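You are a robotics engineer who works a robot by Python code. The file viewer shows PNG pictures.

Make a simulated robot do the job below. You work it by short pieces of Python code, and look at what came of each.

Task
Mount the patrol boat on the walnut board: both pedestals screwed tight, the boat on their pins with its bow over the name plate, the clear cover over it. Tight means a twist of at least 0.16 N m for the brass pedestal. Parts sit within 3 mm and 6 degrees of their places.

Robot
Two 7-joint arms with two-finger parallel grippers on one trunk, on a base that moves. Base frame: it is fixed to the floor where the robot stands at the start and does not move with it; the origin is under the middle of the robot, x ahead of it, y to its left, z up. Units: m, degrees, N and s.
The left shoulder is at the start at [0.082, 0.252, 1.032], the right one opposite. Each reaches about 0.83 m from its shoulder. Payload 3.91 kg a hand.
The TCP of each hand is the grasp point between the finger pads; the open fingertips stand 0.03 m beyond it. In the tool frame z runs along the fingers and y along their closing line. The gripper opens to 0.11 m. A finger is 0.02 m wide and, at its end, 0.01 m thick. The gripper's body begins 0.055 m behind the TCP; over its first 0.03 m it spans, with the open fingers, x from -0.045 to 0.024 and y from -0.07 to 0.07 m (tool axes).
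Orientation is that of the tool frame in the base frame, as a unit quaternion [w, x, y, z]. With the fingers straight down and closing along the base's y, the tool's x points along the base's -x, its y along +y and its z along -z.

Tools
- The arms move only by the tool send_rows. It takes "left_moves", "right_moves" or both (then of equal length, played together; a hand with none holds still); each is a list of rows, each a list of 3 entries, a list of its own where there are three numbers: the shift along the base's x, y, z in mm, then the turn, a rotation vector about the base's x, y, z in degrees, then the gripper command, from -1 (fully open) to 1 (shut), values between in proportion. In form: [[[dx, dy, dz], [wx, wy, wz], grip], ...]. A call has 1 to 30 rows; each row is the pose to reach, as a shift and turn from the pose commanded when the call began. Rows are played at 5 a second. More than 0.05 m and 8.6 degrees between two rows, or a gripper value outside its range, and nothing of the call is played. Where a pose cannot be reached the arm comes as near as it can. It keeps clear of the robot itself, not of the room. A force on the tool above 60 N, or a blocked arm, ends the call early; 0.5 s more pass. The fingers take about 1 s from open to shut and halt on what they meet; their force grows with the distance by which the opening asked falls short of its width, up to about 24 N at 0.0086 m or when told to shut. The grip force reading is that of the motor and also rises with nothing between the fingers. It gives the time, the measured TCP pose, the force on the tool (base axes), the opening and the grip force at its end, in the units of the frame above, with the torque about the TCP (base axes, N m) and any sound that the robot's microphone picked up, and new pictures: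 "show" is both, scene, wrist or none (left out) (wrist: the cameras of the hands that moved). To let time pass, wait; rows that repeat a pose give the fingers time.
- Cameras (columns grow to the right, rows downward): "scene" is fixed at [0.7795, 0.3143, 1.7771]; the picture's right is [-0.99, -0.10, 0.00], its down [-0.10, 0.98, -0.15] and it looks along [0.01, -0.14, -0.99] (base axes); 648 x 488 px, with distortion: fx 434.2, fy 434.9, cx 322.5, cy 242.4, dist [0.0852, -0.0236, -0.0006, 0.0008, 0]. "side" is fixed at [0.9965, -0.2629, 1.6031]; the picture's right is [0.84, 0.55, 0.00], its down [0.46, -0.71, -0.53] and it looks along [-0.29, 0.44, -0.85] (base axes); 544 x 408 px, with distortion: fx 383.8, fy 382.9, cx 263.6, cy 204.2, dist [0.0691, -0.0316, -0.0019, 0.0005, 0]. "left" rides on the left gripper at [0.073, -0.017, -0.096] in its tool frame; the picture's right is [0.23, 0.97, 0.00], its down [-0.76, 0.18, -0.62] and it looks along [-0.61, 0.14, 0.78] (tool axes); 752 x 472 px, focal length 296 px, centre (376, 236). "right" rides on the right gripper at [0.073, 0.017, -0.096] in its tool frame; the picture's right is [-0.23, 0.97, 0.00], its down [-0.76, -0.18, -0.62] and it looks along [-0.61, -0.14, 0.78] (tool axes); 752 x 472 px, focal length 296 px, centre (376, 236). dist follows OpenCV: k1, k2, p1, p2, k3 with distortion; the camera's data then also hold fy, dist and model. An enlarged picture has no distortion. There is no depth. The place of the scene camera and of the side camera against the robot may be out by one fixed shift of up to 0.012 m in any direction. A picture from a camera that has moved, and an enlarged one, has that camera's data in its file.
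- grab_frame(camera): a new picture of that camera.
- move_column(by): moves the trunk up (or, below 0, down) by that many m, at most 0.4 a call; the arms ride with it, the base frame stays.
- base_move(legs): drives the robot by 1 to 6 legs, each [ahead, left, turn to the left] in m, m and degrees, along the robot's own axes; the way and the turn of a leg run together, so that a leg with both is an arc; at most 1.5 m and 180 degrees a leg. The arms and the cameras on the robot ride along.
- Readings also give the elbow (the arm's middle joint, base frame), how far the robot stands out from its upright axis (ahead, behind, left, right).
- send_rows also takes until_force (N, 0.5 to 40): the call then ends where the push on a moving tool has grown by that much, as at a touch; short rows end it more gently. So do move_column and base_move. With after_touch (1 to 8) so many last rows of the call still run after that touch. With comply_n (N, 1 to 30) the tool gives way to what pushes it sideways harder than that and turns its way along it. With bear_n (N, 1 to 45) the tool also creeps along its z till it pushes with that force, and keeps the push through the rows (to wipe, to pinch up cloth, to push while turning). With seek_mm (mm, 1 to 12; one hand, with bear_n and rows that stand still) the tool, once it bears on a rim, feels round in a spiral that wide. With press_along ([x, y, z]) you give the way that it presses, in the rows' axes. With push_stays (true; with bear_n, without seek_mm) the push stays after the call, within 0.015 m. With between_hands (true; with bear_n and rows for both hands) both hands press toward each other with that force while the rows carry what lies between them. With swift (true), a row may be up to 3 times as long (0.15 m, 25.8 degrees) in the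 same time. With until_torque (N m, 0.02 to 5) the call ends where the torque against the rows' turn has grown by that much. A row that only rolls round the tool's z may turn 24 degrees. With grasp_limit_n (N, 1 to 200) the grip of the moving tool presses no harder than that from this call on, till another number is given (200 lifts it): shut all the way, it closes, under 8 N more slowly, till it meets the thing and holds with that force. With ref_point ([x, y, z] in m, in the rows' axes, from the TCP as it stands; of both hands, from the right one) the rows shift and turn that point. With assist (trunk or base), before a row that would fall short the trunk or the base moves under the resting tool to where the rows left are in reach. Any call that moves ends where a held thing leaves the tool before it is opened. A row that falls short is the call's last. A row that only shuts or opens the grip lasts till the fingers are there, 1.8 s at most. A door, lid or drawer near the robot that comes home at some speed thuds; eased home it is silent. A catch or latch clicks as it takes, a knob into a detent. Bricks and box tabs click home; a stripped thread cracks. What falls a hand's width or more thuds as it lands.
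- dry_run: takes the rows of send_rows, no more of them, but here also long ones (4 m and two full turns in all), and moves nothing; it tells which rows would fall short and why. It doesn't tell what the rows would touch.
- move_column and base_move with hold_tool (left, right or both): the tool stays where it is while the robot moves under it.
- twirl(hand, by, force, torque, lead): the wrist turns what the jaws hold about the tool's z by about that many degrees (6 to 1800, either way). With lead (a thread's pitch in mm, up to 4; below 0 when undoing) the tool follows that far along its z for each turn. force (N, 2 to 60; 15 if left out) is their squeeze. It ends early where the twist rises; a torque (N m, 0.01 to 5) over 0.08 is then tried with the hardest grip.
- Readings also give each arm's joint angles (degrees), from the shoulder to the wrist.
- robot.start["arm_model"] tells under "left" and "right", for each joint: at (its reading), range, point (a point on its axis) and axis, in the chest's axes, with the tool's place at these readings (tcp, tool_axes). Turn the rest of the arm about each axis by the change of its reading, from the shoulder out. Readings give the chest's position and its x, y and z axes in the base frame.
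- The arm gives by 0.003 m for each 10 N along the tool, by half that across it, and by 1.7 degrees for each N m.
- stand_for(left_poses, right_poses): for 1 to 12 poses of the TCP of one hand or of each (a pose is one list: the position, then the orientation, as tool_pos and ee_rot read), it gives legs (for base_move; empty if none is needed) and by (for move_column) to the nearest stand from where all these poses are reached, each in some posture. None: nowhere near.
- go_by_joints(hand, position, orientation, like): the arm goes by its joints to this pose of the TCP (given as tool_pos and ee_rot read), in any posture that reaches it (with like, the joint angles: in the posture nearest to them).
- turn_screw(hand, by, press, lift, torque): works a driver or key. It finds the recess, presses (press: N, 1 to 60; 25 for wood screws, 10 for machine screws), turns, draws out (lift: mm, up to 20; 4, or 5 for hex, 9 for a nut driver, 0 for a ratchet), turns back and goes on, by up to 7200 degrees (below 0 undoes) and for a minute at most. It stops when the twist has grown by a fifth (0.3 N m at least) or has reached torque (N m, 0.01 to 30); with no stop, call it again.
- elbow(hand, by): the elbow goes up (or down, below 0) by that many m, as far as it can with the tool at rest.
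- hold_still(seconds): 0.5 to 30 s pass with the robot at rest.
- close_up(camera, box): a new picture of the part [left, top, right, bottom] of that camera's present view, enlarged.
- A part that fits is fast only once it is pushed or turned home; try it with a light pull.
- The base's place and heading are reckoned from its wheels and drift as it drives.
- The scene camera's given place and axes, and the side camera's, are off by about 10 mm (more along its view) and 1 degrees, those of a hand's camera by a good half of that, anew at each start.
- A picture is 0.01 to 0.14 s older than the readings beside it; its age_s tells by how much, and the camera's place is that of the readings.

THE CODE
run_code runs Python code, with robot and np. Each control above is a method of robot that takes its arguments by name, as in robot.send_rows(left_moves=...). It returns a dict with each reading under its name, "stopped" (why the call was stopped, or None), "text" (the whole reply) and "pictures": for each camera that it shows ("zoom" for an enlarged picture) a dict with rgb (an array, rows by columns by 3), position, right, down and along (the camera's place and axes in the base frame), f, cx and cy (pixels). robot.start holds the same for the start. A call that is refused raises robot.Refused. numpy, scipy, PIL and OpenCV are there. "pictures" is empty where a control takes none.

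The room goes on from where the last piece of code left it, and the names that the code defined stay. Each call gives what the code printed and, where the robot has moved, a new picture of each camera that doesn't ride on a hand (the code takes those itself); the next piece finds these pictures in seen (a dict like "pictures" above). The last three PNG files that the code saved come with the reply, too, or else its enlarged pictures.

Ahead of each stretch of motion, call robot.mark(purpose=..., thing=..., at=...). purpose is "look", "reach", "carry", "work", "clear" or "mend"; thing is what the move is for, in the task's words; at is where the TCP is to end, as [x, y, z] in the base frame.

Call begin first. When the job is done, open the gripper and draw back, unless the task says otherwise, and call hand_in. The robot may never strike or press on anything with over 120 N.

Request:
begin()

```text
The code runs in /workdir/runs/start0.
time: 0.0
left_tool_pos: [0.4824, 0.1723, 0.9674]
left_ee_rot: [0.0, 0.0, 1.0, 0.0]
left_ft_force: [-0.9, 0.3, 1.1]
left_torque: [0.02, -0.02, 0.01]
left_opening: 0.1102
left_gripper_force: 0.2
left_joint angles: [122.6, 36.9, -66.0, 107.3, -83.9, 112.4, -108.6]
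left_elbow: [0.3667, 0.4304, 1.0381]
right_tool_pos: [0.575, -0.1824, 0.9335]
right_ee_rot: [0.001, 0.001, 1.0, 0.0]
right_ft_force: [-0.8, -0.2, 0.1]
right_torque: [0.01, -0.02, 0.0]
right_opening: 0.1099
right_gripper_force: 0.0
right_joint angles: [114.7, 28.8, -59.5, 86.5, 79.3, -115.2, 53.2]
right_elbow: [0.3874, -0.3895, 0.9975]
trunk travel left (down, up): [-0.293, 0.222]
robot x, y, heading: [-0.0, -0.0004, -0.2]
stands out: [0.628, 0.317, 0.504, 0.469]
chest position: [0.0658, -0.0006, 1.042]
chest axes: [[0.8291, 0.0, -0.5591], [0.0, 1.0, 0.0], [0.5591, 0.0, 0.8291]]
at 0 s; pictures: scene, side
```

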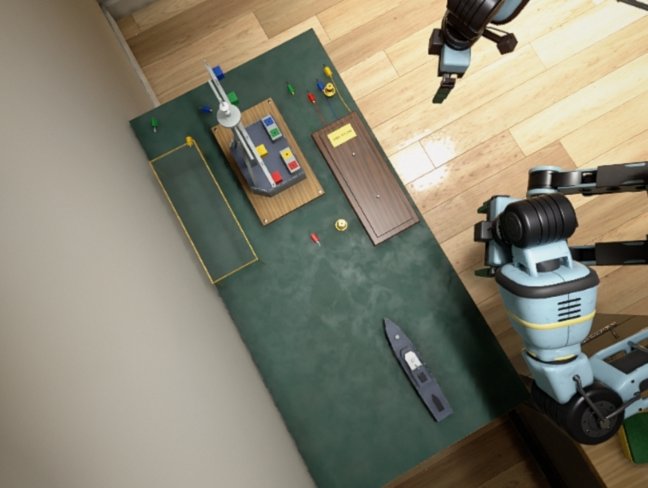

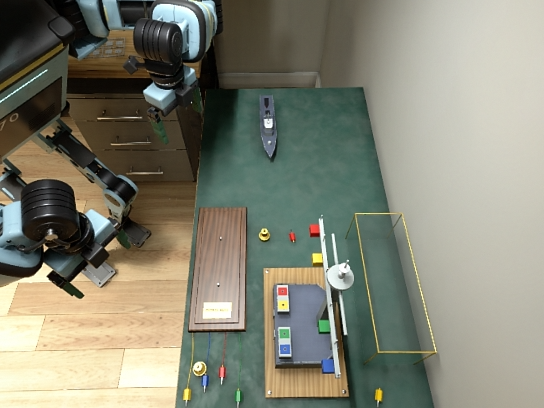

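```python
from PIL import Image
import json
print(robot.start.keys())
print(robot.start['arm_model'])
for k,v in robot.start['pictures'].items(): print(k,{a:b for a,b in v.items() if a!='rgb'})
def zoom(cam,box,name):
    r=robot.close_up(camera=cam,box=box)
    p=r['pictures']['zoom']; Image.fromarray(p['rgb']).save(name)
    print(p['rgb'].shape,{a:b for a,b in p.items() if a!='rgb'})
    return p
z1=zoom('side',[170,195,320,408],'z1.png')
z2=zoom('scene',[280,50,430,260],'z2.png')
z3=zoom('side',[230,80,310,170],'z3.png')
```

```text
dict_keys(['stopped', 'text', 'time', 'left_tool_pos', 'left_ee_rot', 'left_ft_force', 'left_torque', 'left_opening', 'left_gripper_force', 'left_joint angles', 'left_elbow', 'right_tool_pos', 'right_ee_rot', 'right_ft_force', 'right_torque', 'right_opening', 'right_gripper_force', 'right_joint angles', 'right_elbow', 'trunk travel left (down, up)', 'robot x, y, heading', 'stands out', 'chest position', 'chest axes', 'pictures', 'arm_model'])
{'left': {'at': [122.6, 36.9, -66.03, 107.29, -83.9, 112.39, -108.61], 'range': [[-66.0, 170.0], [-23.0, 147.0], [-147.0, 147.0], [2.0, 144.0], [-164.0, 164.0], [-115.0, 115.0], [-172.0, 172.0]], 'point': [[0.02, 0.182, 0.0], [0.02, 0.252, 0.0], [0.0873, 0.3119, 0.043], [0.2515, 0.4299, 0.1625], [0.2761, 0.3544, 0.2278], [0.2828, 0.1714, 0.3283], [0.3136, 0.1714, 0.2827]], 'axis': [[0.0, -1.0, 0.0], [-0.5387, 0.0, 0.8425], [-0.6738, -0.6004, -0.4308], [0.6977, -0.3249, -0.6384], [-0.0321, 0.8762, -0.4809], [0.7858, 0.3195, 0.5296], [-0.5589, 0.0, 0.8292]], 'slides': [False, False, False, False, False, False, False], 'tcp': [0.389, 0.1714, 0.1707], 'tool_axes': [[-0.8292, -0.0004, -0.5589], [-0.0004, 1.0, -0.0002], [0.5589, 0.0, -0.8292]]}, 'right': {'at': [114.71, 28.75, -59.48, 86.48, 79.34, -115.17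, 53.2], 'range': [[-66.0, 170.0], [-23.0, 147.0], [-147.0, 147.0], [2.0, 144.0], [-164.0, 164.0], [-115.0, 115.0], [-172.0, 172.0]], 'point': [[0.02, -0.182, 0.0], [0.02, -0.252, 0.0], [0.0995, -0.3, 0.0366], [0.29, -0.3894, 0.141], [0.3344, -0.334, 0.2153], [0.3789, -0.1827, 0.3523], [0.4096, -0.1827, 0.3067]], 'axis': [[0.0, -1.0, 0.0], [0.4181, 0.0, -0.9084], [0.7964, -0.481, 0.3665], [-0.582, -0.4452, 0.6805], [0.2128, 0.7243, 0.6558], [0.6636, -0.5998, 0.447], [0.5586, -0.0002, -0.8294]], 'slides': [False, False, False, False, False, False, False], 'tcp': [0.485, -0.1828, 0.1947], 'tool_axes': [[-0.8294, 0.0009, -0.5586], [0.0009, 1.0, 0.0004], [0.5586, -0.0002, -0.8294]]}}
scene {'position': array([0.7795, 0.3143, 1.7771]), 'right': array([-0.9948, -0.1016,  0.    ]), 'down': array([-0.1005,  0.9843, -0.1453]), 'along': array([ 0.0148, -0.1446, -0.9894]), 'f': 434.2, 'cx': 322.5, 'cy': 242.4, 'fy': 434.9, 'dist': array([ 0.0852, -0.0236, -0.0006,  0.0008,  0.    ]), 'model': 'radial', 'age_s': 0.042}
right {'position': array([ 0.5048, -0.1648,  1.029 ]), 'right': array([ 2.269e-01,  9.739e-01, -6.000e-04]), 'down': array([ 0.7618, -0.1771,  0.6232]), 'along': array([ 0.6068, -0.1418, -0.7821]), 'f': 295.8, 'cx': 376.0, 'cy': 236.0, 'age_s': 0.045}
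left {'position': array([0.4102, 0.1539, 1.062 ]), 'right': array([-2.278e-01,  9.737e-01, -6.000e-04]), 'down': array([0.7614, 0.1786, 0.6232]), 'along': array([ 0.607 ,  0.1415, -0.782 ]), 'f': 295.8, 'cx': 376.0, 'cy': 236.0, 'age_s': 0.022}
side {'position': array([ 0.9965, -0.2629,  1.6031]), 'right': array([0.8369, 0.5474, 0.    ]), 'down': array([ 0.4638, -0.7091, -0.5311]), 'along': array([-0.2907,  0.4445, -0.8473]), 'f': 383.8, 'cx': 263.6, 'cy': 204.2, 'fy': 382.9, 'dist': array([ 0.0691, -0.0316, -0.0019,  0.0005,  0.    ]), 'model': 'radial', 'age_s': 0.041}
(410, 544, 3) {'position': array([ 0.9965, -0.2629,  1.6031]), 'right': array([0.8369, 0.5474, 0.    ]), 'down': array([ 0.4638, -0.7091, -0.5311]), 'along': array([-0.2907,  0.4445, -0.8473]), 'f': 746.1, 'cx': 307.7, 'cy': 17.8, 'age_s': 0.041}
(488, 648, 3) {'position': array([0.7795, 0.3143, 1.7771]), 'right': array([-0.9948, -0.1016,  0.    ]), 'down': array([-0.1005,  0.9843, -0.1453]), 'along': array([ 0.0148, -0.1446, -0.9894]), 'f': 1025.1, 'cx': 247.9, 'cy': 446.0, 'age_s': 0.042}
(410, 544, 3) {'position': array([ 0.9965, -0.2629,  1.6031]), 'right': array([0.8369, 0.5474, 0.    ]), 'down': array([ 0.4638, -0.7091, -0.5311]), 'along': array([-0.2907,  0.4445, -0.8473]), 'f': 1762.9, 'cx': 242.7, 'cy': 566.7, 'age_s': 0.041}
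at 0 s; pictures: z1.png, z2.png, z3.png
```

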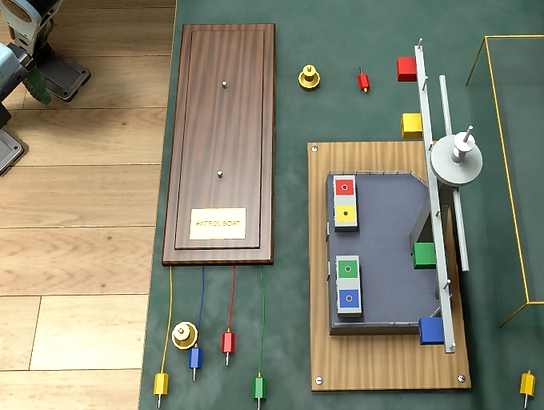

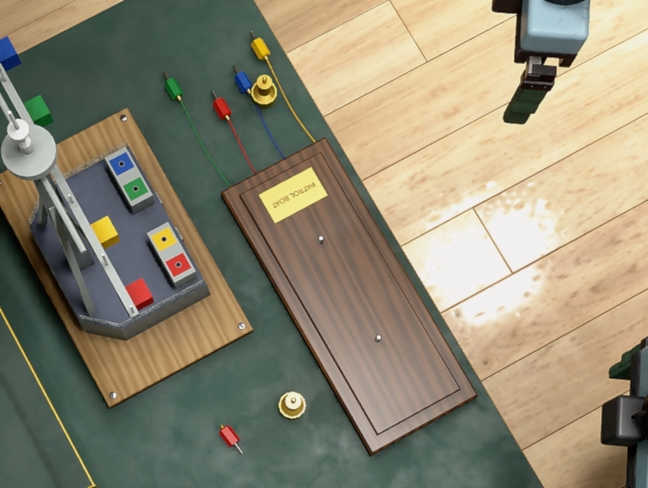

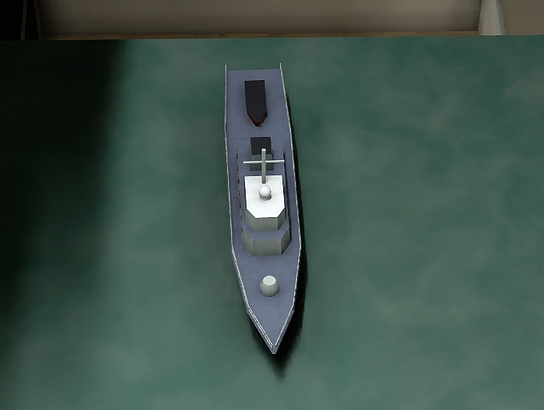

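```python
def zoomq(cam,box):
    return robot.close_up(camera=cam,box=box)['pictures']['zoom']
def tile(ps,name,cols=2):
    ims=[p['rgb'] if isinstance(p,dict) else p for p in ps]
    h=max(i.shape[0] for i in ims); w=max(i.shape[1] for i in ims)
    rows=(len(ims)+cols-1)//cols
    out=np.zeros((h*rows,w*cols,3),np.uint8)
    for k,i in enumerate(ims):
        out[(k//cols)*h:(k//cols)*h+i.shape[0],(k%cols)*w:(k%cols)*w+i.shape[1]]=i
    Image.fromarray(out).save(name)
def zb(cam,c,w):
    ar={'scene':488/648,'side':408/544}.get(cam,472/752)
    h=w*ar
    return zoomq(cam,[int(round(c[0]-w/2)),int(round(c[1]-h/2)),int(round(c[0]+w/2)),int(round(c[1]+h/2))])
A_sd=zb('side',(265,235),48);A_sc=zb('scene',(341,225),48)
B_sd=zb('side',(200,369),48);B_sc=zb('scene',(329,90),48)
tile([A_sd,A_sc,B_sd,B_sc],'a.png')
bo_sc=zb('scene',(418,370),150);bo_sd=zb('side',(268,127),100)
tile([bo_sc,bo_sd],'b.png')
co_sc=zb('scene',(205,210),220);co_sd=zb('side',(392,290),220)
tile([co_sc,co_sd],'c.png')
```

```text
at 0 s; pictures: a.png, b.png, c.png
```

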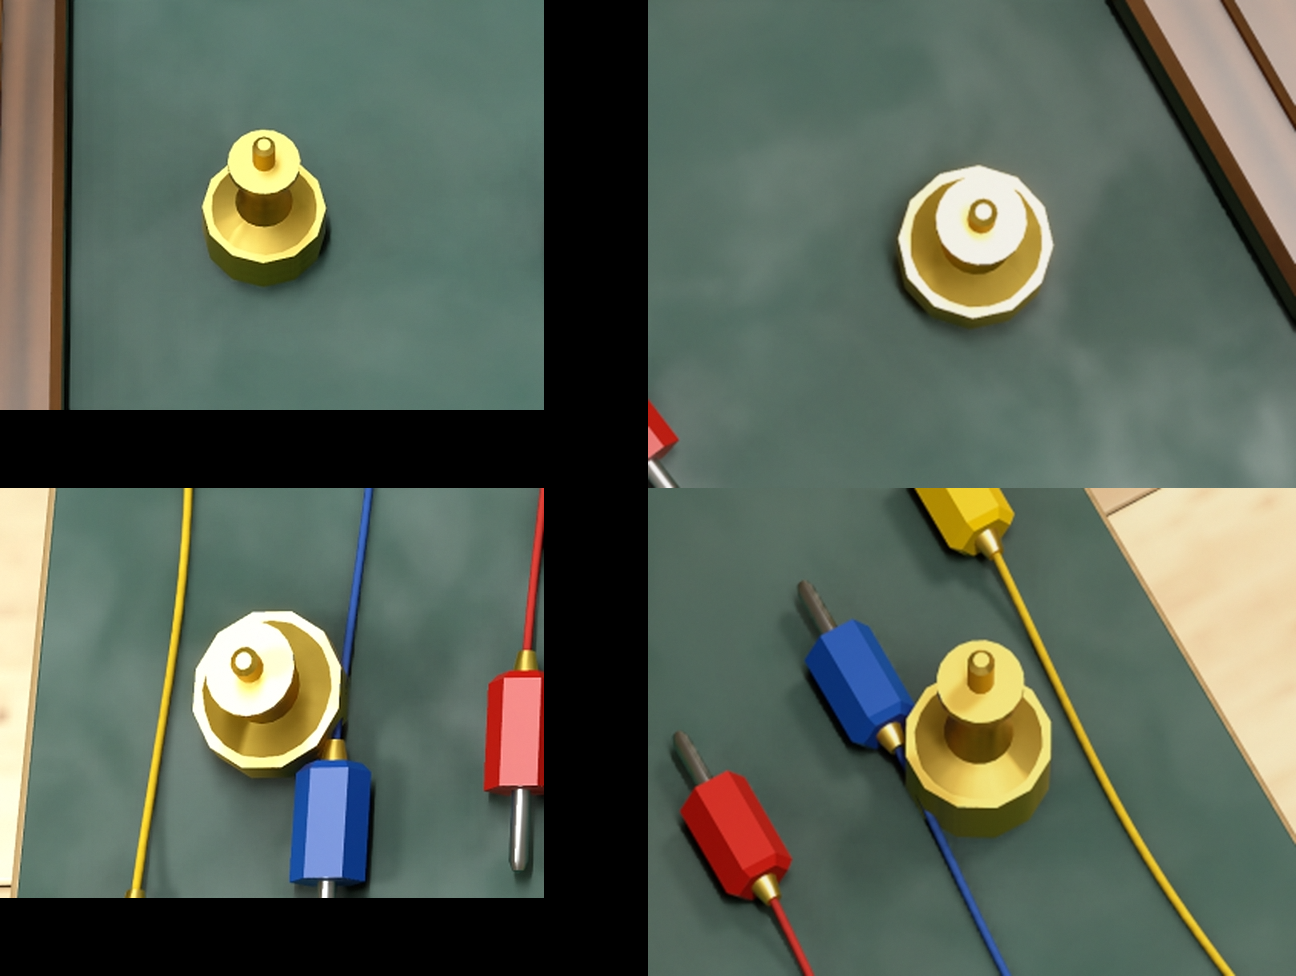

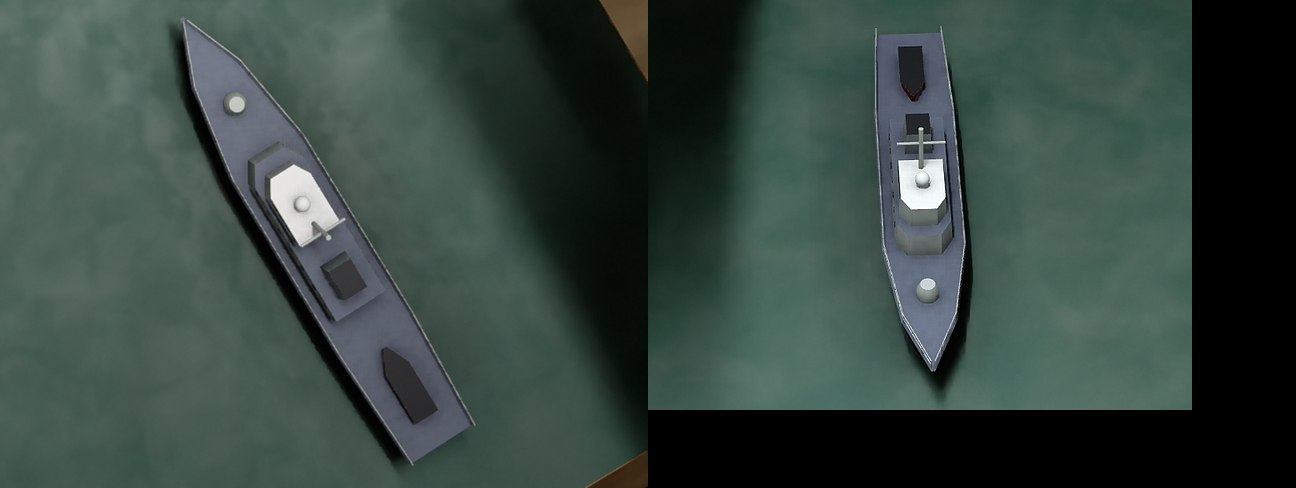

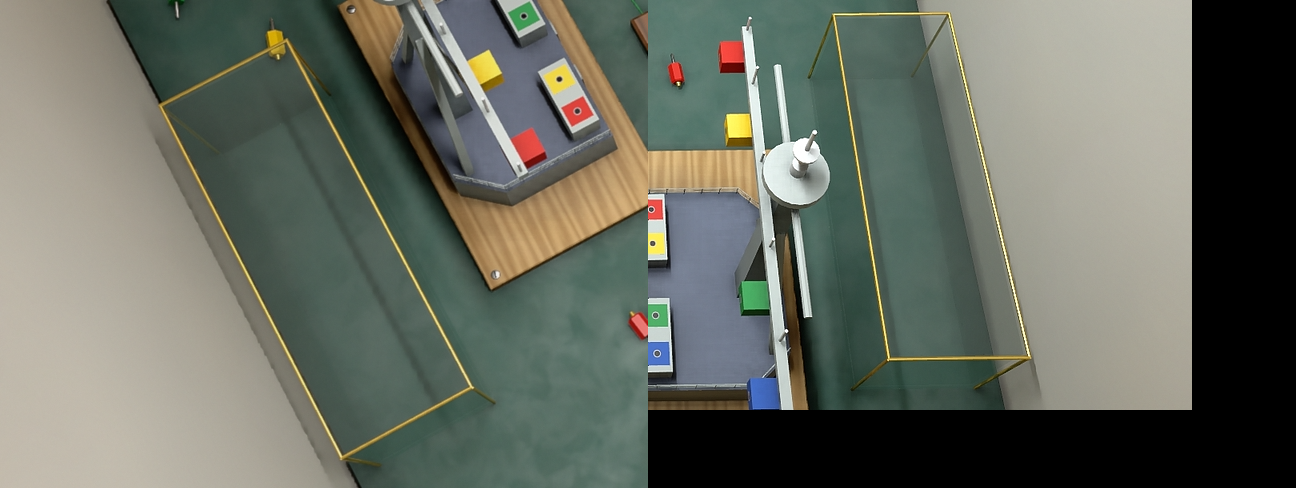

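```python
def ray(p,uv):
    d=p['along']+p['right']*(uv[0]-p['cx'])/p['f']+p['down']*(uv[1]-p['cy'])/p.get('fy',p['f'])
    return np.array(p['position'],float),d/np.linalg.norm(d)
def tri(*obs):
    A=np.zeros((3,3));b=np.zeros(3);rs=[]
    for p,uv in obs:
        o,d=ray(p,uv);M=np.eye(3)-np.outer(d,d);A+=M;b+=M@o;rs.append((o,M))
    x=np.linalg.solve(A,b)
    return x,[float(np.linalg.norm(M@(x-o))) for o,M in rs]
def onz(p,uv,z):
    o,d=ray(p,uv);return o+d*(z-o[2])/d[2]
def proj(p,x):
    v=np.array(x)-p['position'];zz=v@p['along']
    return np.array([p['cx']+p['f']*(v@p['right'])/zz,p['cy']+p.get('fy',p['f'])*(v@p['down'])/zz])
np.set_printoptions(precision=4,suppress=True)
print('A pin',tri((A_sd,(264,145)),(A_sc,(984-648,212))))
print('A disc',tri((A_sd,(264,161)),(A_sc,(981-648,220))))
print('A foot top',tri((A_sd,(264.5,209)),(A_sc,(976-648,242))))
print('B pin',tri((B_sd,(243,661-488)),(B_sc,(981-648,661-488))))
print('B disc',tri((B_sd,(249,667-488)),(B_sc,(980.5-648,681.5-488))))
print('B foot top',tri((B_sd,(268,690-488)),(B_sc,(978-648,738-488))))
print('bow',tri((bo_sc,(184,18)),(bo_sd,(933-648,371))))
print('stern a',tri((bo_sc,(474,427)),(bo_sd,(876-648,29))))
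print('stern b',tri((bo_sc,(413,464)),(bo_sd,(941-648,27))))
print('gun',tri((bo_sc,(236,104)),(bo_sd,(927.5-648,285))))
print('ball',tri((bo_sc,(302,204)),(bo_sd,(923-648,179))))
print('mast',tri((bo_sc,(328,238)),(bo_sd,(921-648,129))))
for a,b in [((288,40),(888,359)),((162,106),(1029,357)),((342,458),(949,14)),((472,387),(834,15)),((494,404),(810,78)),((329,95),(853,390)),((380,465),(913,77))]:
    print('cover',tri((co_sc,a),(co_sd,(b[0]-648,b[1]))))
bd_sc=zb('scene',(366,178),200);bd_sd=zb('side',(219,270),190)
tile([bd_sc,bd_sd],'a.png')
s1_sc=zb('scene',(353,154),40);s1_sd=zb('side',(218,285),40)
s2_sc=zb('scene',(378,197),40);s2_sd=zb('side',(221,238),40)
tile([s1_sc,s1_sd,s2_sc,s2_sd],'b.png')
m_sc=zb('scene',(255,145),240);m_sd=zb('side',(315,305),270)
tile([m_sc,m_sd],'c.png')
```

```text
A pin (array([0.7528, 0.1147, 0.7668]), [0.000991908536131924, 0.0009919085361316299])
A disc (array([0.753 , 0.1147, 0.7595]), [0.0010840001737128244, 0.0010840001737127064])
A foot top (array([0.7531, 0.1145, 0.7372]), [0.0009189599790034215, 0.0009189599790034259])
B pin (array([ 0.8141, -0.2199,  0.7766]), [0.0026883543300761474, 0.002688354330076314])
B disc (array([ 0.814 , -0.2197,  0.7695]), [0.0027103424528336123, 0.002710342452833536])
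B foot top (array([ 0.8143, -0.2199,  0.7479]), [0.0025107962645242194, 0.0025107962645240104])
bow (array([0.6342, 0.3239, 0.7515]), [0.0012465883562554124, 0.0012465883562553695])
stern a (array([0.4714, 0.515 , 0.7573]), [0.0021126813350171056, 0.002112681335017241])
stern b (array([0.502 , 0.5362, 0.758 ]), [0.0026066292210786884, 0.00260662922107901])
gun (array([0.6045, 0.3651, 0.7604]), [0.000925037734514938, 0.0009250377345150007])
ball (array([0.5715, 0.4106, 0.7814]), [0.0014936639916325292, 0.0014936639916326828])
mast (array([0.5617, 0.4236, 0.8018]), [0.0013923346167090307, 0.0013923346167089847])
cover (array([ 1.096 , -0.0206,  0.8483]), [0.004215592794390979, 0.00421559279439052])
cover (array([1.1842, 0.0396, 0.8448]), [0.004094386464834325, 0.004094386464834253])
cover (array([1.0158, 0.2884, 0.8426]), [0.00171124382756006, 0.0017112438275597903])
cover (array([0.9281, 0.2277, 0.8456]), [0.0014097116727997063, 0.00140971167279986])
cover (array([0.9288, 0.2283, 0.7191]), [0.0012387230895832726, 0.001238723089583246])
cover (array([ 1.0973, -0.0205,  0.7236]), [0.004208116968747858, 0.004208116968748271])
cover (array([1.0163, 0.2877, 0.7177]), [0.0010587752563954334, 0.0010587752563956756])
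at 0 s; pictures: a.png, b.png, c.png
```

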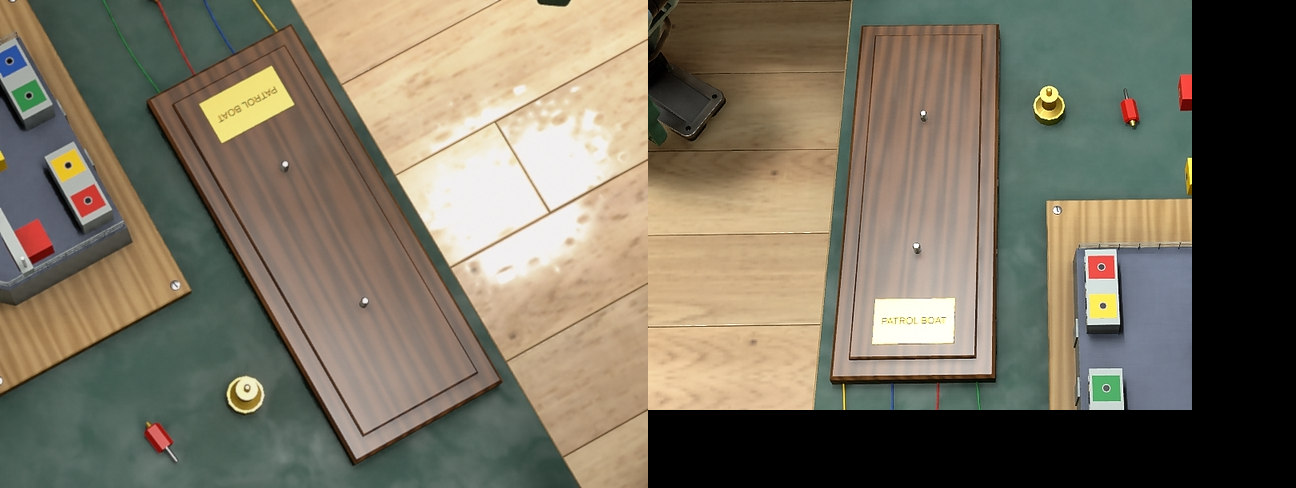

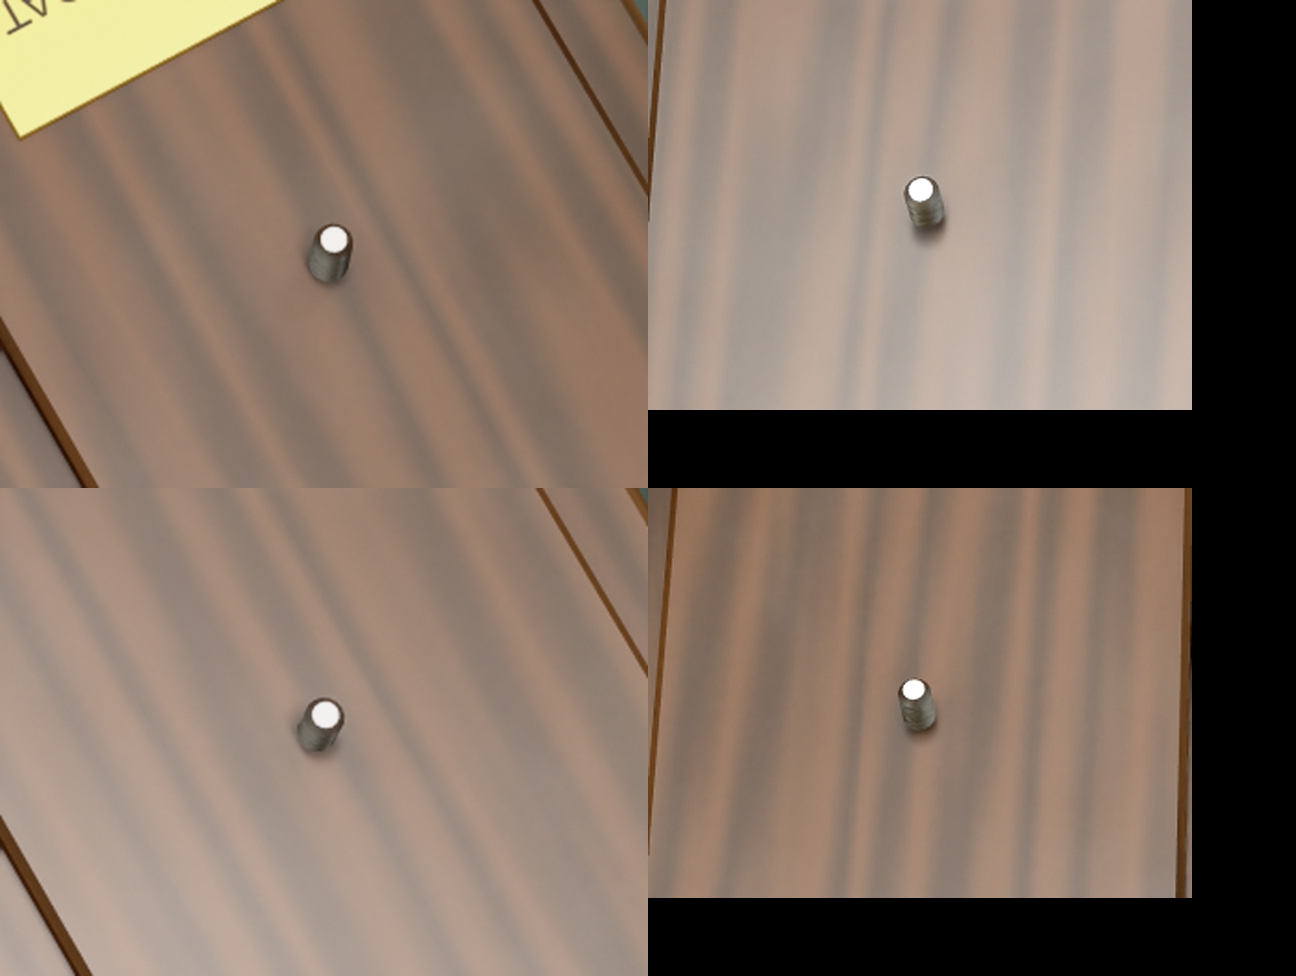

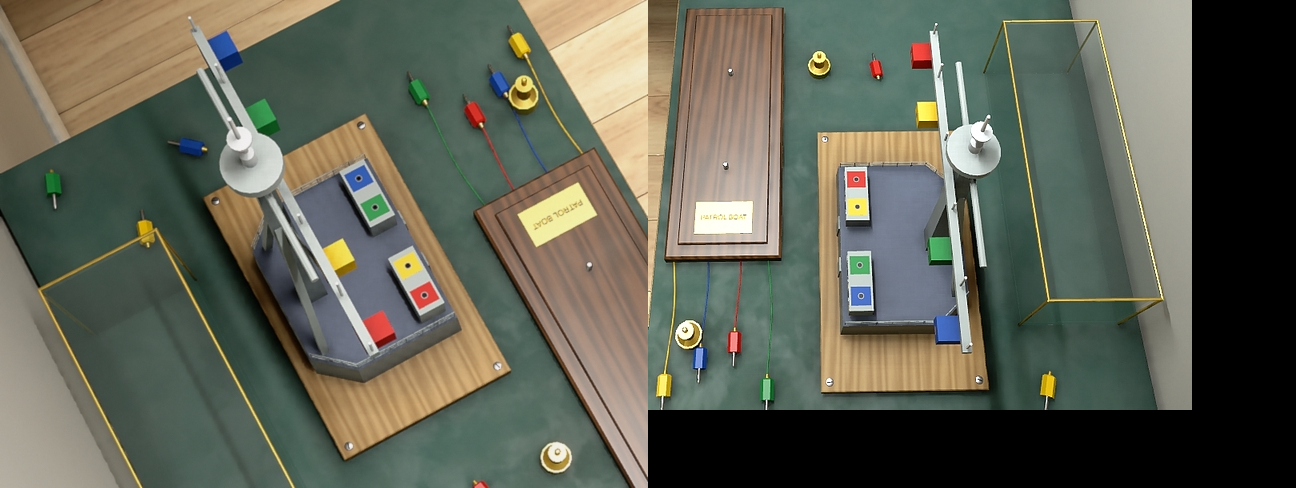

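```python
pairs={}
def add(name,a,b):
    pairs[name]=(a,b); print(name,tri(a,b))
add('Apin',(A_sc,(984-648,212)),(A_sd,(264,145)))
add('Adisc',(A_sc,(981-648,220)),(A_sd,(264,161)))
add('Afoot',(A_sc,(976-648,242)),(A_sd,(264.5,209)))
add('Bpin',(B_sc,(981-648,661-488)),(B_sd,(243,661-488)))
add('Bdisc',(B_sc,(980.5-648,681.5-488)),(B_sd,(249,667-488)))
add('Bfoot',(B_sc,(978-648,738-488)),(B_sd,(268,690-488)))
add('s1',(s1_sc,(334,239)),(s1_sd,(920.5-648,189)))
add('s2',(s2_sc,(325.5,714-488)),(s2_sd,(913.5-648,689.5-488)))
for n,a,b in [('o1',(290,26),(831,380)),('o2',(148,101),(995,379)),('o3',(356,461),(998,25)),('o4',(501,381),(862,26)),('i1',(284,45),(850,356)),('i2',(174,104),(975,356)),('i3',(363,434),(983,35)),('i4',(476,372),(875,35)),('p1',(272,66),(872,343)),('p2',(200,104),(954,343)),('p3',(221,142),(955,298)),('p4',(294,104),(875,299))]:
    add(n,(bd_sc,a),(bd_sd,(b[0]-648,b[1])))
for n,a,b in [('m_top',(229,120),(989,117)),('m_end1',(190,18),(970,346)),('m_end2',(374,352),(935,33)),('m_s1',(361,125),(829,382)),('m_s2',(216,201),(979,380)),('m_s3',(498,366),(825,139)),('m_disc',(251,164),(973,150)),('sb',(359,178),(861,296)),('sr',(424,295),(856,179))]:
    add(n,(m_sc,a),(m_sd,(b[0]-648,b[1])))
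for n,a,b in [('bow',(184,18),(933,371)),('st_a',(474,427),(876,29)),('st_b',(413,464),(941,27)),('gun',(236,104),(927.5,285)),('ball',(302,204),(923,179)),('mast',(328,238),(921,129))]:
    add(n,(bo_sc,a),(bo_sd,(b[0]-648,b[1])))
for n,a,b in [('c1',(288,40),(888,359)),('c2',(162,106),(1029,357)),('c3',(342,458),(949,14)),('c4',(472,387),(834,15)),('c4b',(494,404),(810,78)),('c1b',(329,95),(853,390)),('c3b',(380,465),(913,77))]:
    add(n,(co_sc,a),(co_sd,(b[0]-648,b[1])))
L0=robot.grab_frame(camera='left')['pictures']['left'];R0=robot.grab_frame(camera='right')['pictures']['right']
tile([L0,R0],'a.png',1)
```

```text
Apin (array([0.7528, 0.1147, 0.7668]), [0.0009919085361316299, 0.000991908536131924])
Adisc (array([0.753 , 0.1147, 0.7595]), [0.0010840001737127064, 0.0010840001737128244])
Afoot (array([0.7531, 0.1145, 0.7372]), [0.0009189599790034259, 0.0009189599790034215])
Bpin (array([ 0.8141, -0.2199,  0.7766]), [0.002688354330076314, 0.0026883543300761474])
Bdisc (array([ 0.814 , -0.2197,  0.7695]), [0.002710342452833536, 0.0027103424528336123])
Bfoot (array([ 0.8143, -0.2199,  0.7479]), [0.0025107962645240104, 0.0025107962645242194])
s1 (array([ 0.7403, -0.0581,  0.7625]), [0.0015468207460674482, 0.0015468207460674294])
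s2 (array([0.673 , 0.04  , 0.7604]), [0.0006620628857216621, 0.0006620628857216406])
o1 (array([ 0.7456, -0.1748,  0.746 ]), [0.0020424649333969066, 0.002042464933396753])
o2 (array([ 0.8483, -0.1052,  0.741 ]), [0.0019389419227790797, 0.0019389419227792725])
o3 (array([0.6681, 0.1571, 0.7402]), [0.00015499788984667603, 0.00015499788984681058])
o4 (array([0.5662, 0.0868, 0.7434]), [1.1428524176656078e-05, 1.1428524176562058e-05])
i1 (array([ 0.7493, -0.1541,  0.7562]), [0.0018641907350797021, 0.001864190735079627])
i2 (array([ 0.8276, -0.1011,  0.7506]), [0.002118745317206037, 0.002118745317206172])
i3 (array([0.6653, 0.1376, 0.7471]), [0.0001394875246625344, 0.00013948752466248795])
i4 (array([0.5858, 0.0831, 0.7502]), [0.0005976669375524851, 0.0005976669375525581])
p1 (array([ 0.7568, -0.1371,  0.7549]), [0.0018560835802843435, 0.0018560835802843444])
p2 (array([ 0.8084, -0.1023,  0.7521]), [0.001660115359266384, 0.0016601153592659833])
p3 (array([ 0.7892, -0.0736,  0.7536]), [0.002030138056430995, 0.002030138056431145])
p4 (array([ 0.7374, -0.1087,  0.7545]), [0.0017897076964572172, 0.001789707696457306])
m_top (array([ 0.9786, -0.0072,  1.0915]), [0.003911527087452036, 0.003911527087452191])
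m_end1 (array([ 1.0444, -0.1265,  0.9939]), [0.005014257294591749, 0.005014257294591852])
m_end2 (array([0.8918, 0.0985, 0.9741]), [0.001561831271445043, 0.0015618312714449688])
m_s1 (array([ 0.9593, -0.1778,  0.7439]), [0.004278234913600233, 0.004278234913600136])
m_s2 (array([ 1.0842, -0.0933,  0.7371]), [0.004470977717755358, 0.004470977717755546])
m_s3 (array([0.8126, 0.0367, 0.7378]), [0.0015004312513967727, 0.001500431251396569])
m_disc (array([ 0.9783, -0.0075,  1.0284]), [0.0041763148715811636, 0.004176314871581048])
sb (array([ 0.9461, -0.1022,  0.7997]), [0.0033503668402482616, 0.0033503668402483987])
sr (array([ 0.8789, -0.0036,  0.798 ]), [0.0028141188901080016, 0.0028141188901079778])
bow (array([0.6342, 0.3239, 0.7515]), [0.0012465883562554124, 0.0012465883562553695])
st_a (array([0.4714, 0.515 , 0.7573]), [0.0021126813350171056, 0.002112681335017241])
st_b (array([0.502 , 0.5362, 0.758 ]), [0.0026066292210786884, 0.00260662922107901])
gun (array([0.6045, 0.3651, 0.7604]), [0.000925037734514938, 0.0009250377345150007])
ball (array([0.5715, 0.4106, 0.7814]), [0.0014936639916325292, 0.0014936639916326828])
mast (array([0.5617, 0.4236, 0.8018]), [0.0013923346167090307, 0.0013923346167089847])
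c1 (array([ 1.096 , -0.0206,  0.8483]), [0.004215592794390979, 0.00421559279439052])
c2 (array([1.1842, 0.0396, 0.8448]), [0.004094386464834325, 0.004094386464834253])
c3 (array([1.0158, 0.2884, 0.8426]), [0.00171124382756006, 0.0017112438275597903])
c4 (array([0.9281, 0.2277, 0.8456]), [0.0014097116727997063, 0.00140971167279986])
c4b (array([0.9288, 0.2283, 0.7191]), [0.0012387230895832726, 0.001238723089583246])
c1b (array([ 1.0973, -0.0205,  0.7236]), [0.004208116968747858, 0.004208116968748271])
c3b (array([1.0163, 0.2877, 0.7177]), [0.0010587752563954334, 0.0010587752563956756])
at 0 s; pictures: a.png
```

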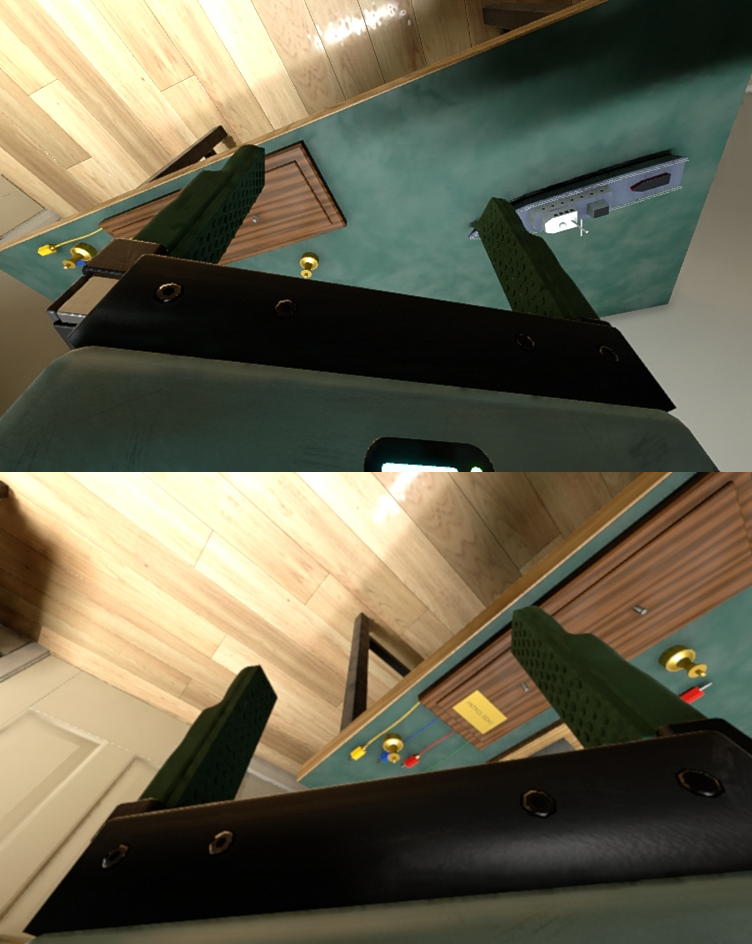

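```python
def pw(p): return (p['rgb'].shape,p['f'],p['cx'],p['cy'])
Lb=zb('left',(580,200),240); LA=zb('left',(295,215),200); LB=zb('left',(80,245),100)
RA=zb('right',(665,165),140); RB=zb('right',(400,265),140); Rp=zb('right',(490,235),140)
print(pw(Lb))
tile([Lb,LA,LB],'a.png');tile([RA,RB,Rp],'b.png')
```

```text
((472, 752, 3), 926.9, -263.2, 348.8)
at 0 s; pictures: a.png, b.png
```

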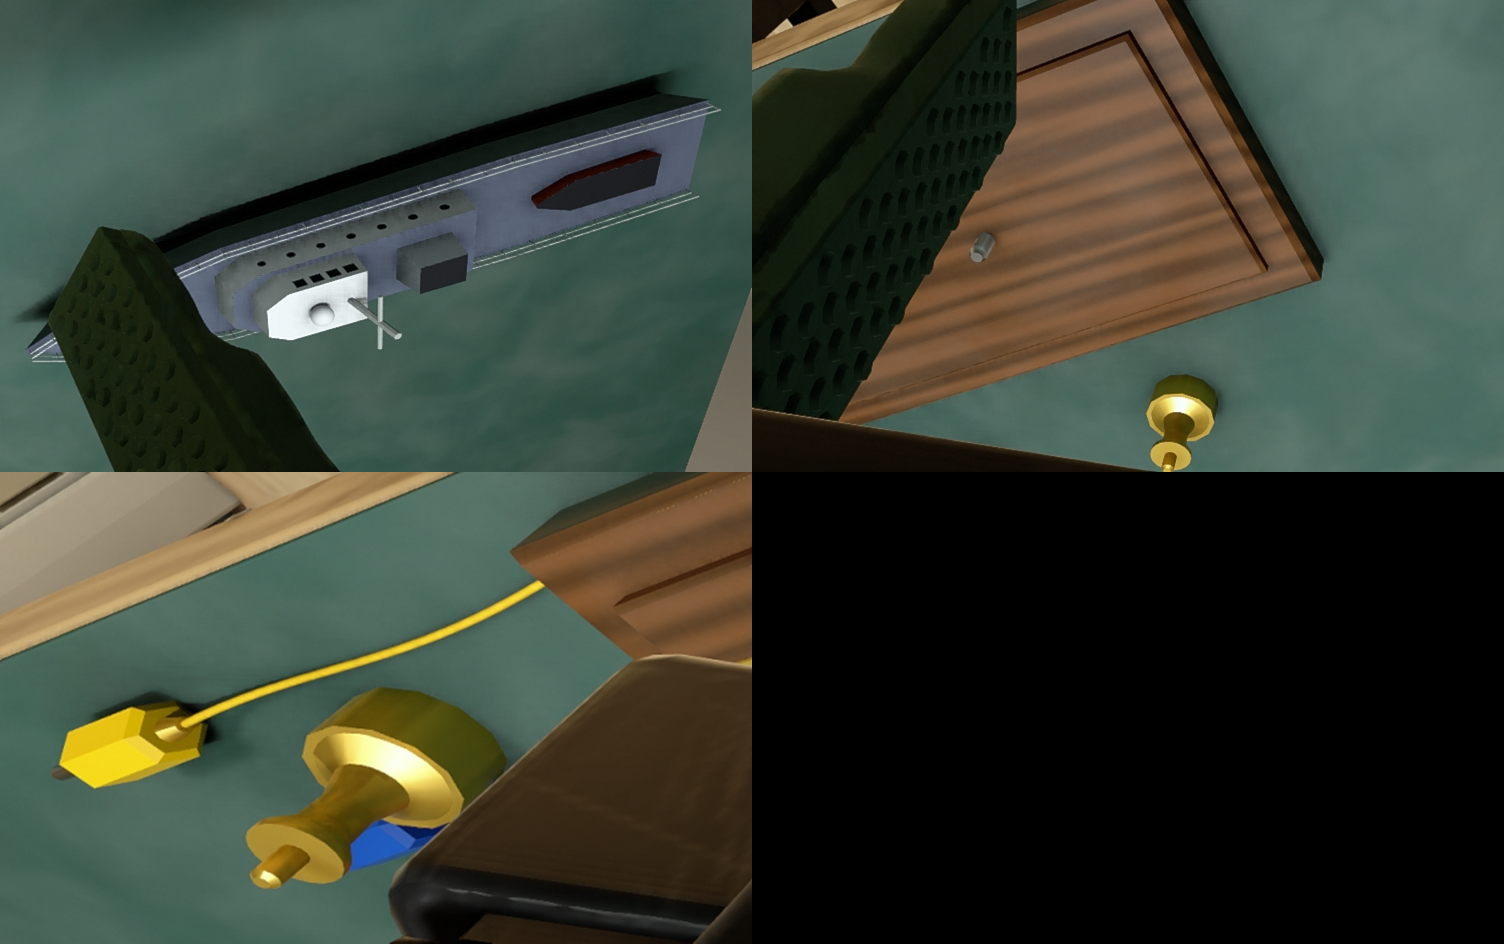

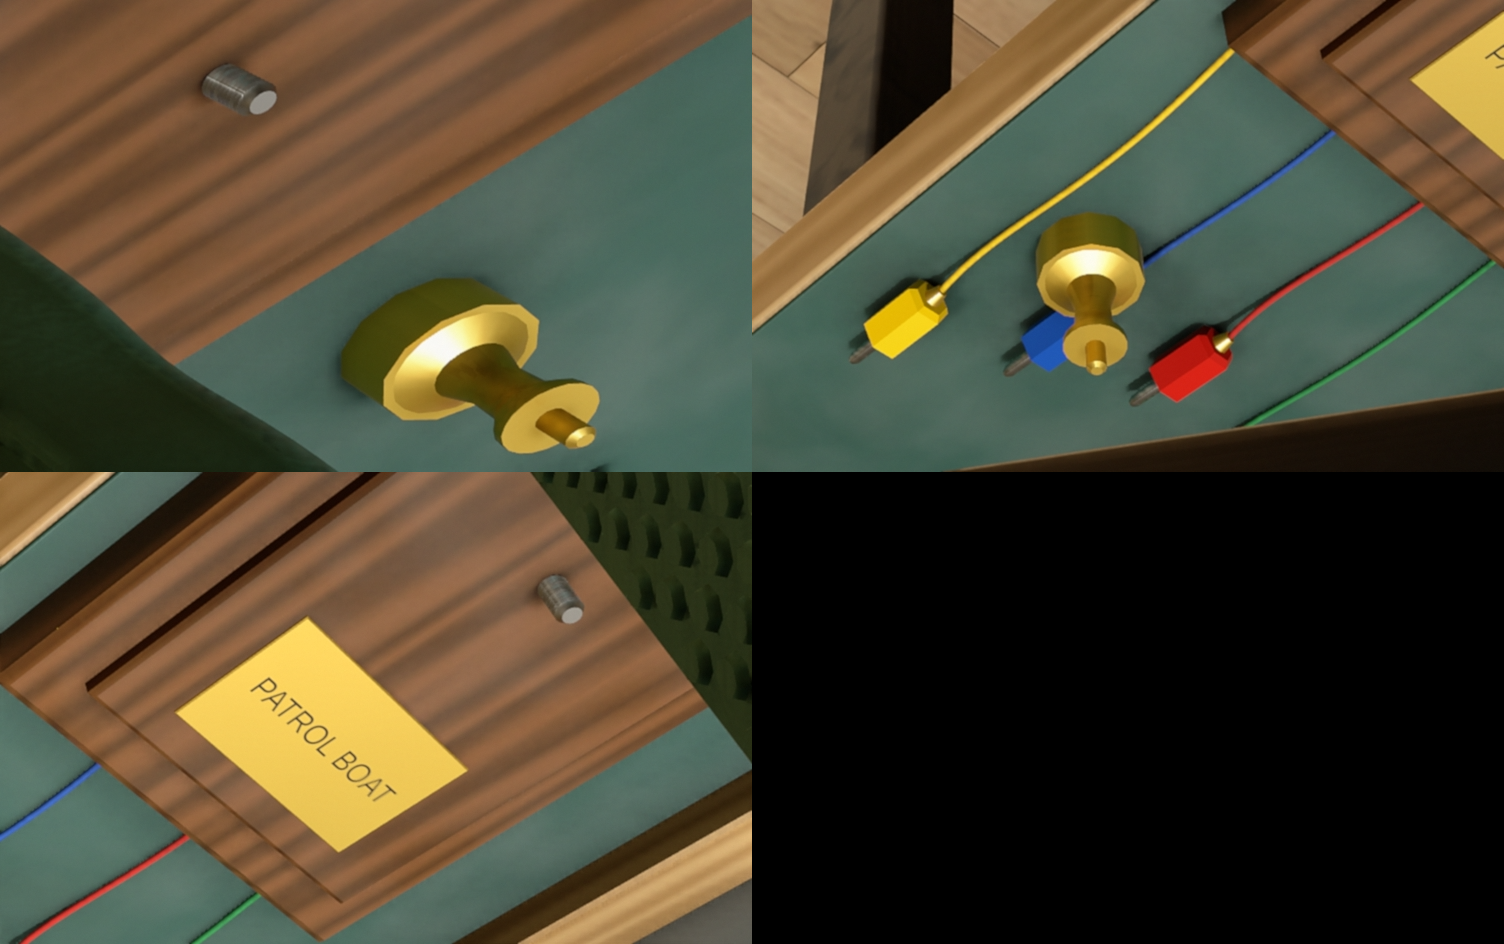

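```python
from scipy.optimize import least_squares
from scipy.spatial.transform import Rotation as Rot
obs=[] # (point, cam, picture, uv, sigma_px, epoch)
for n,(a,b) in pairs.items():
    obs.append((n,'scene',a[0],a[1],1.0,0));obs.append((n,'side',b[0],b[1],1.0,0))
for n,p,uv in [('mast',Lb,(398,336)),('ball',Lb,(321,314)),('s2',LA,(977-752,255)),('i4',LA,(1128-752,40)),('i3',LA,(1265-752,272)),('o3',LA,(1320-752,280)),('Adisc',LA,(1170.5-752,455.5)),('Afoot',LA,(1180.5-752,417.5)),('Bpin',LB,(265,879-472)),('Bdisc',LB,(296,853-472)),('Bfoot',LB,(383,777-472)),('o1',LB,(511,551-472)),('i1',LB,(615,605-472))]:
    obs.append((n,'left',p,uv,1.5,0))
for n,p,uv in [('s2',RA,(263,102)),('Apin',RA,(583,437)),('Adisc',RA,(550,418)),('Afoot',RA,(461,362)),('Bpin',RB,(1097-752,368)),('Bdisc',RB,(1095-752,346)),('Bfoot',RB,(1090-752,282)),('o1',RB,(1227-752,45)),('i1',Rp,(89,691-472)),('i2',Rp,(341,903-472)),('o2',Rp,(323,941-472)),('p1',Rp,(176,712-472)),('p2',Rp,(339,852-472)),('p3',Rp,(467,771-472)),('p4',Rp,(307,617-472)),('s1',Rp,(572.5,615-472))]:
    obs.append((n,'right',p,uv,1.5,0))
cams=['scene','side','left','right']
def Rc(p):
    M=np.array([p['right'],p['down'],p['along']],float).T
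    u,s,vt=np.linalg.svd(M);return u@vt
def corr(p,c):
    R=Rc(p);q=dict(p);q['position']=np.array(p['position'])+R@c[:3]
    R2=R@Rot.from_rotvec(c[3:]).as_matrix()
    q['right'],q['down'],q['along']=R2.T;return q
names=list(pairs)
X0=np.array([tri(*pairs[n])[0] for n in names])
levels=[['Apin','Bpin'],['Adisc','Bdisc'],['Afoot','Bfoot'],['s1','s2'],['o1','o2','o3','o4'],['i1','i2','i3','i4'],['p1','p2','p3','p4'],['c1','c2','c3','c4'],['c1b','c3b','c4b'],['m_s1','m_s2','m_s3'],['sb','sr'],['st_a','st_b']]
verts=[['Apin','Adisc','Afoot'],['Bpin','Bdisc','Bfoot'],['c1','c1b'],['c3','c3b'],['c4','c4b']]
def res(v):
    C=v[:24].reshape(4,6);X=dict(zip(names,v[24:].reshape(-1,3)));r=[]
    cache={}
    for n,c,p,uv,s,e in obs:
        if id(p) not in cache: cache[id(p)]=corr(p,C[cams.index(c)])
        r+=list((proj(cache[id(p)],X[n])-uv)/s)
    for i in range(4):
        k=1 if i<2 else .55
        r+=list(C[i,:3]/(k*np.array([.008,.008,.012])))+list(C[i,3:]/(k*np.radians(.7)))
    for l in levels:
        m=np.mean([X[n][2] for n in l]); r+=[(X[n][2]-m)/.0002 for n in l]
    for l in verts:
        m=np.mean([X[n][:2] for n in l],0)
        for n in l: r+=list((X[n][:2]-m)/.0002)
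    return np.array(r)
s=least_squares(res,np.r_[np.zeros(24),X0.ravel()],x_scale=.01,loss='soft_l1')
C=dict(zip(cams,s.x[:24].reshape(4,6)));X=dict(zip(names,s.x[24:].reshape(-1,3)))
print(s.cost,{k:(v[:3]*1000,np.degrees(v[3:])) for k,v in C.items()})
d=X['i4']+X['i3']-X['i1']-X['i2'];th=np.arctan2(d[1],d[0])-np.pi/2;print(np.degrees(th))
N=np.array([np.cos(th),np.sin(th),0]);T=np.array([-np.sin(th),np.cos(th),0]);Z=np.array([0,0,1.])
for n in names: print(n,X[n],np.array([X[n]@N,X[n]@T]))
cs=[zb('scene',c,30) for c in [(193,139),(149,161),(213,283),(257,259)]]
tile(cs,'a.png')
cd=[zb('side',c,30) for c in [(378,352),(436,352),(402,213),(356,213)]]
tile(cd,'b.png')
```

```text
27.00439167635153 {'scene': (array([0.9944, 0.7088, 3.3054]), array([-0.6226,  0.3843,  0.7566])), 'side': (array([ 4.6027, -8.0988,  3.2783]), array([ 0.0784, -0.2771,  0.1189])), 'left': (array([ 0.1745,  1.4957, -4.6131]), array([0.0836, 0.1593, 0.116 ])), 'right': (array([-2.6392, -0.8703,  7.9508]), array([0.2484, 0.1235, 0.1029]))}
33.799513294596096
Apin [0.7441 0.126  0.7609] [ 0.6885 -0.3092]
Adisc [0.7442 0.126  0.7536] [ 0.6885 -0.3093]
Afoot [0.7441 0.1261 0.7315] [ 0.6885 -0.3092]
Bpin [ 0.8023 -0.2119  0.7609] [ 0.5489 -0.6224]
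Bdisc [ 0.8023 -0.2118  0.7536] [ 0.5489 -0.6223]
Bfoot [ 0.8024 -0.2119  0.7316] [ 0.5489 -0.6225]
s1 [ 0.7295 -0.0474  0.7519] [ 0.5798 -0.4452]
s2 [0.6626 0.0518 0.7519] [ 0.5794 -0.3256]
o1 [ 0.733  -0.1664  0.7331] [ 0.5165 -0.5461]
o2 [ 0.8382 -0.0944  0.7332] [ 0.644  -0.5448]
o3 [0.6589 0.17   0.7332] [ 0.6421 -0.2253]
o4 [0.5545 0.0996 0.7332] [ 0.5162 -0.2257]
i1 [ 0.7362 -0.1458  0.7397] [ 0.5307 -0.5307]
i2 [ 0.8176 -0.0914  0.7398] [ 0.6286 -0.5307]
i3 [0.6556 0.1499 0.7398] [ 0.6282 -0.2401]
i4 [0.575  0.0957 0.7398] [ 0.5311 -0.2403]
p1 [ 0.7452 -0.1276  0.7415] [ 0.5483 -0.5205]
p2 [ 0.7979 -0.0922  0.7415] [ 0.6118 -0.5205]
p3 [ 0.7784 -0.0631  0.7415] [ 0.6118 -0.4854]
p4 [ 0.7255 -0.0984  0.7415] [ 0.5481 -0.4853]
m_top [0.9712 0.0013 1.0902] [ 0.8077 -0.5392]
m_end1 [ 1.036  -0.1183  0.989 ] [ 0.7952 -0.6746]
m_end2 [0.8844 0.1074 0.973 ] [ 0.7947 -0.4027]
m_s1 [ 0.9497 -0.1697  0.7301] [ 0.6947 -0.6693]
m_s2 [ 1.0752 -0.0848  0.7301] [ 0.8463 -0.6686]
m_s3 [0.8033 0.0475 0.7301] [ 0.6939 -0.4074]
m_disc [0.9707 0.0012 1.0265] [ 0.8073 -0.539 ]
sb [ 0.937  -0.0931  0.7911] [ 0.7268 -0.5986]
sr [0.8701 0.0065 0.7911] [ 0.7267 -0.4787]
bow [0.6265 0.3364 0.7474] [ 0.7078 -0.0689]
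st_a [0.4637 0.53   0.7532] [0.6802 0.1825]
st_b [0.4944 0.5513 0.7533] [0.7175 0.1831]
gun [0.597  0.378  0.7566] [ 0.7064 -0.018 ]
ball [0.5641 0.4237 0.7776] [0.7045 0.0383]
mast [0.5548 0.4366 0.7992] [0.7039 0.0542]
c1 [ 1.088  -0.0123  0.8442] [ 0.8973 -0.6154]
c2 [1.1752 0.0468 0.8442] [ 1.0026 -0.6149]
c3 [1.009  0.2956 0.8442] [ 1.003  -0.3157]
c4 [0.9214 0.237  0.8442] [ 0.8975 -0.3156]
c4b [0.9214 0.237  0.718 ] [ 0.8975 -0.3156]
c1b [ 1.0881 -0.0122  0.718 ] [ 0.8974 -0.6154]
c3b [1.0091 0.2957 0.718 ] [ 1.003  -0.3156]
at 0 s; pictures: a.png, b.png
```

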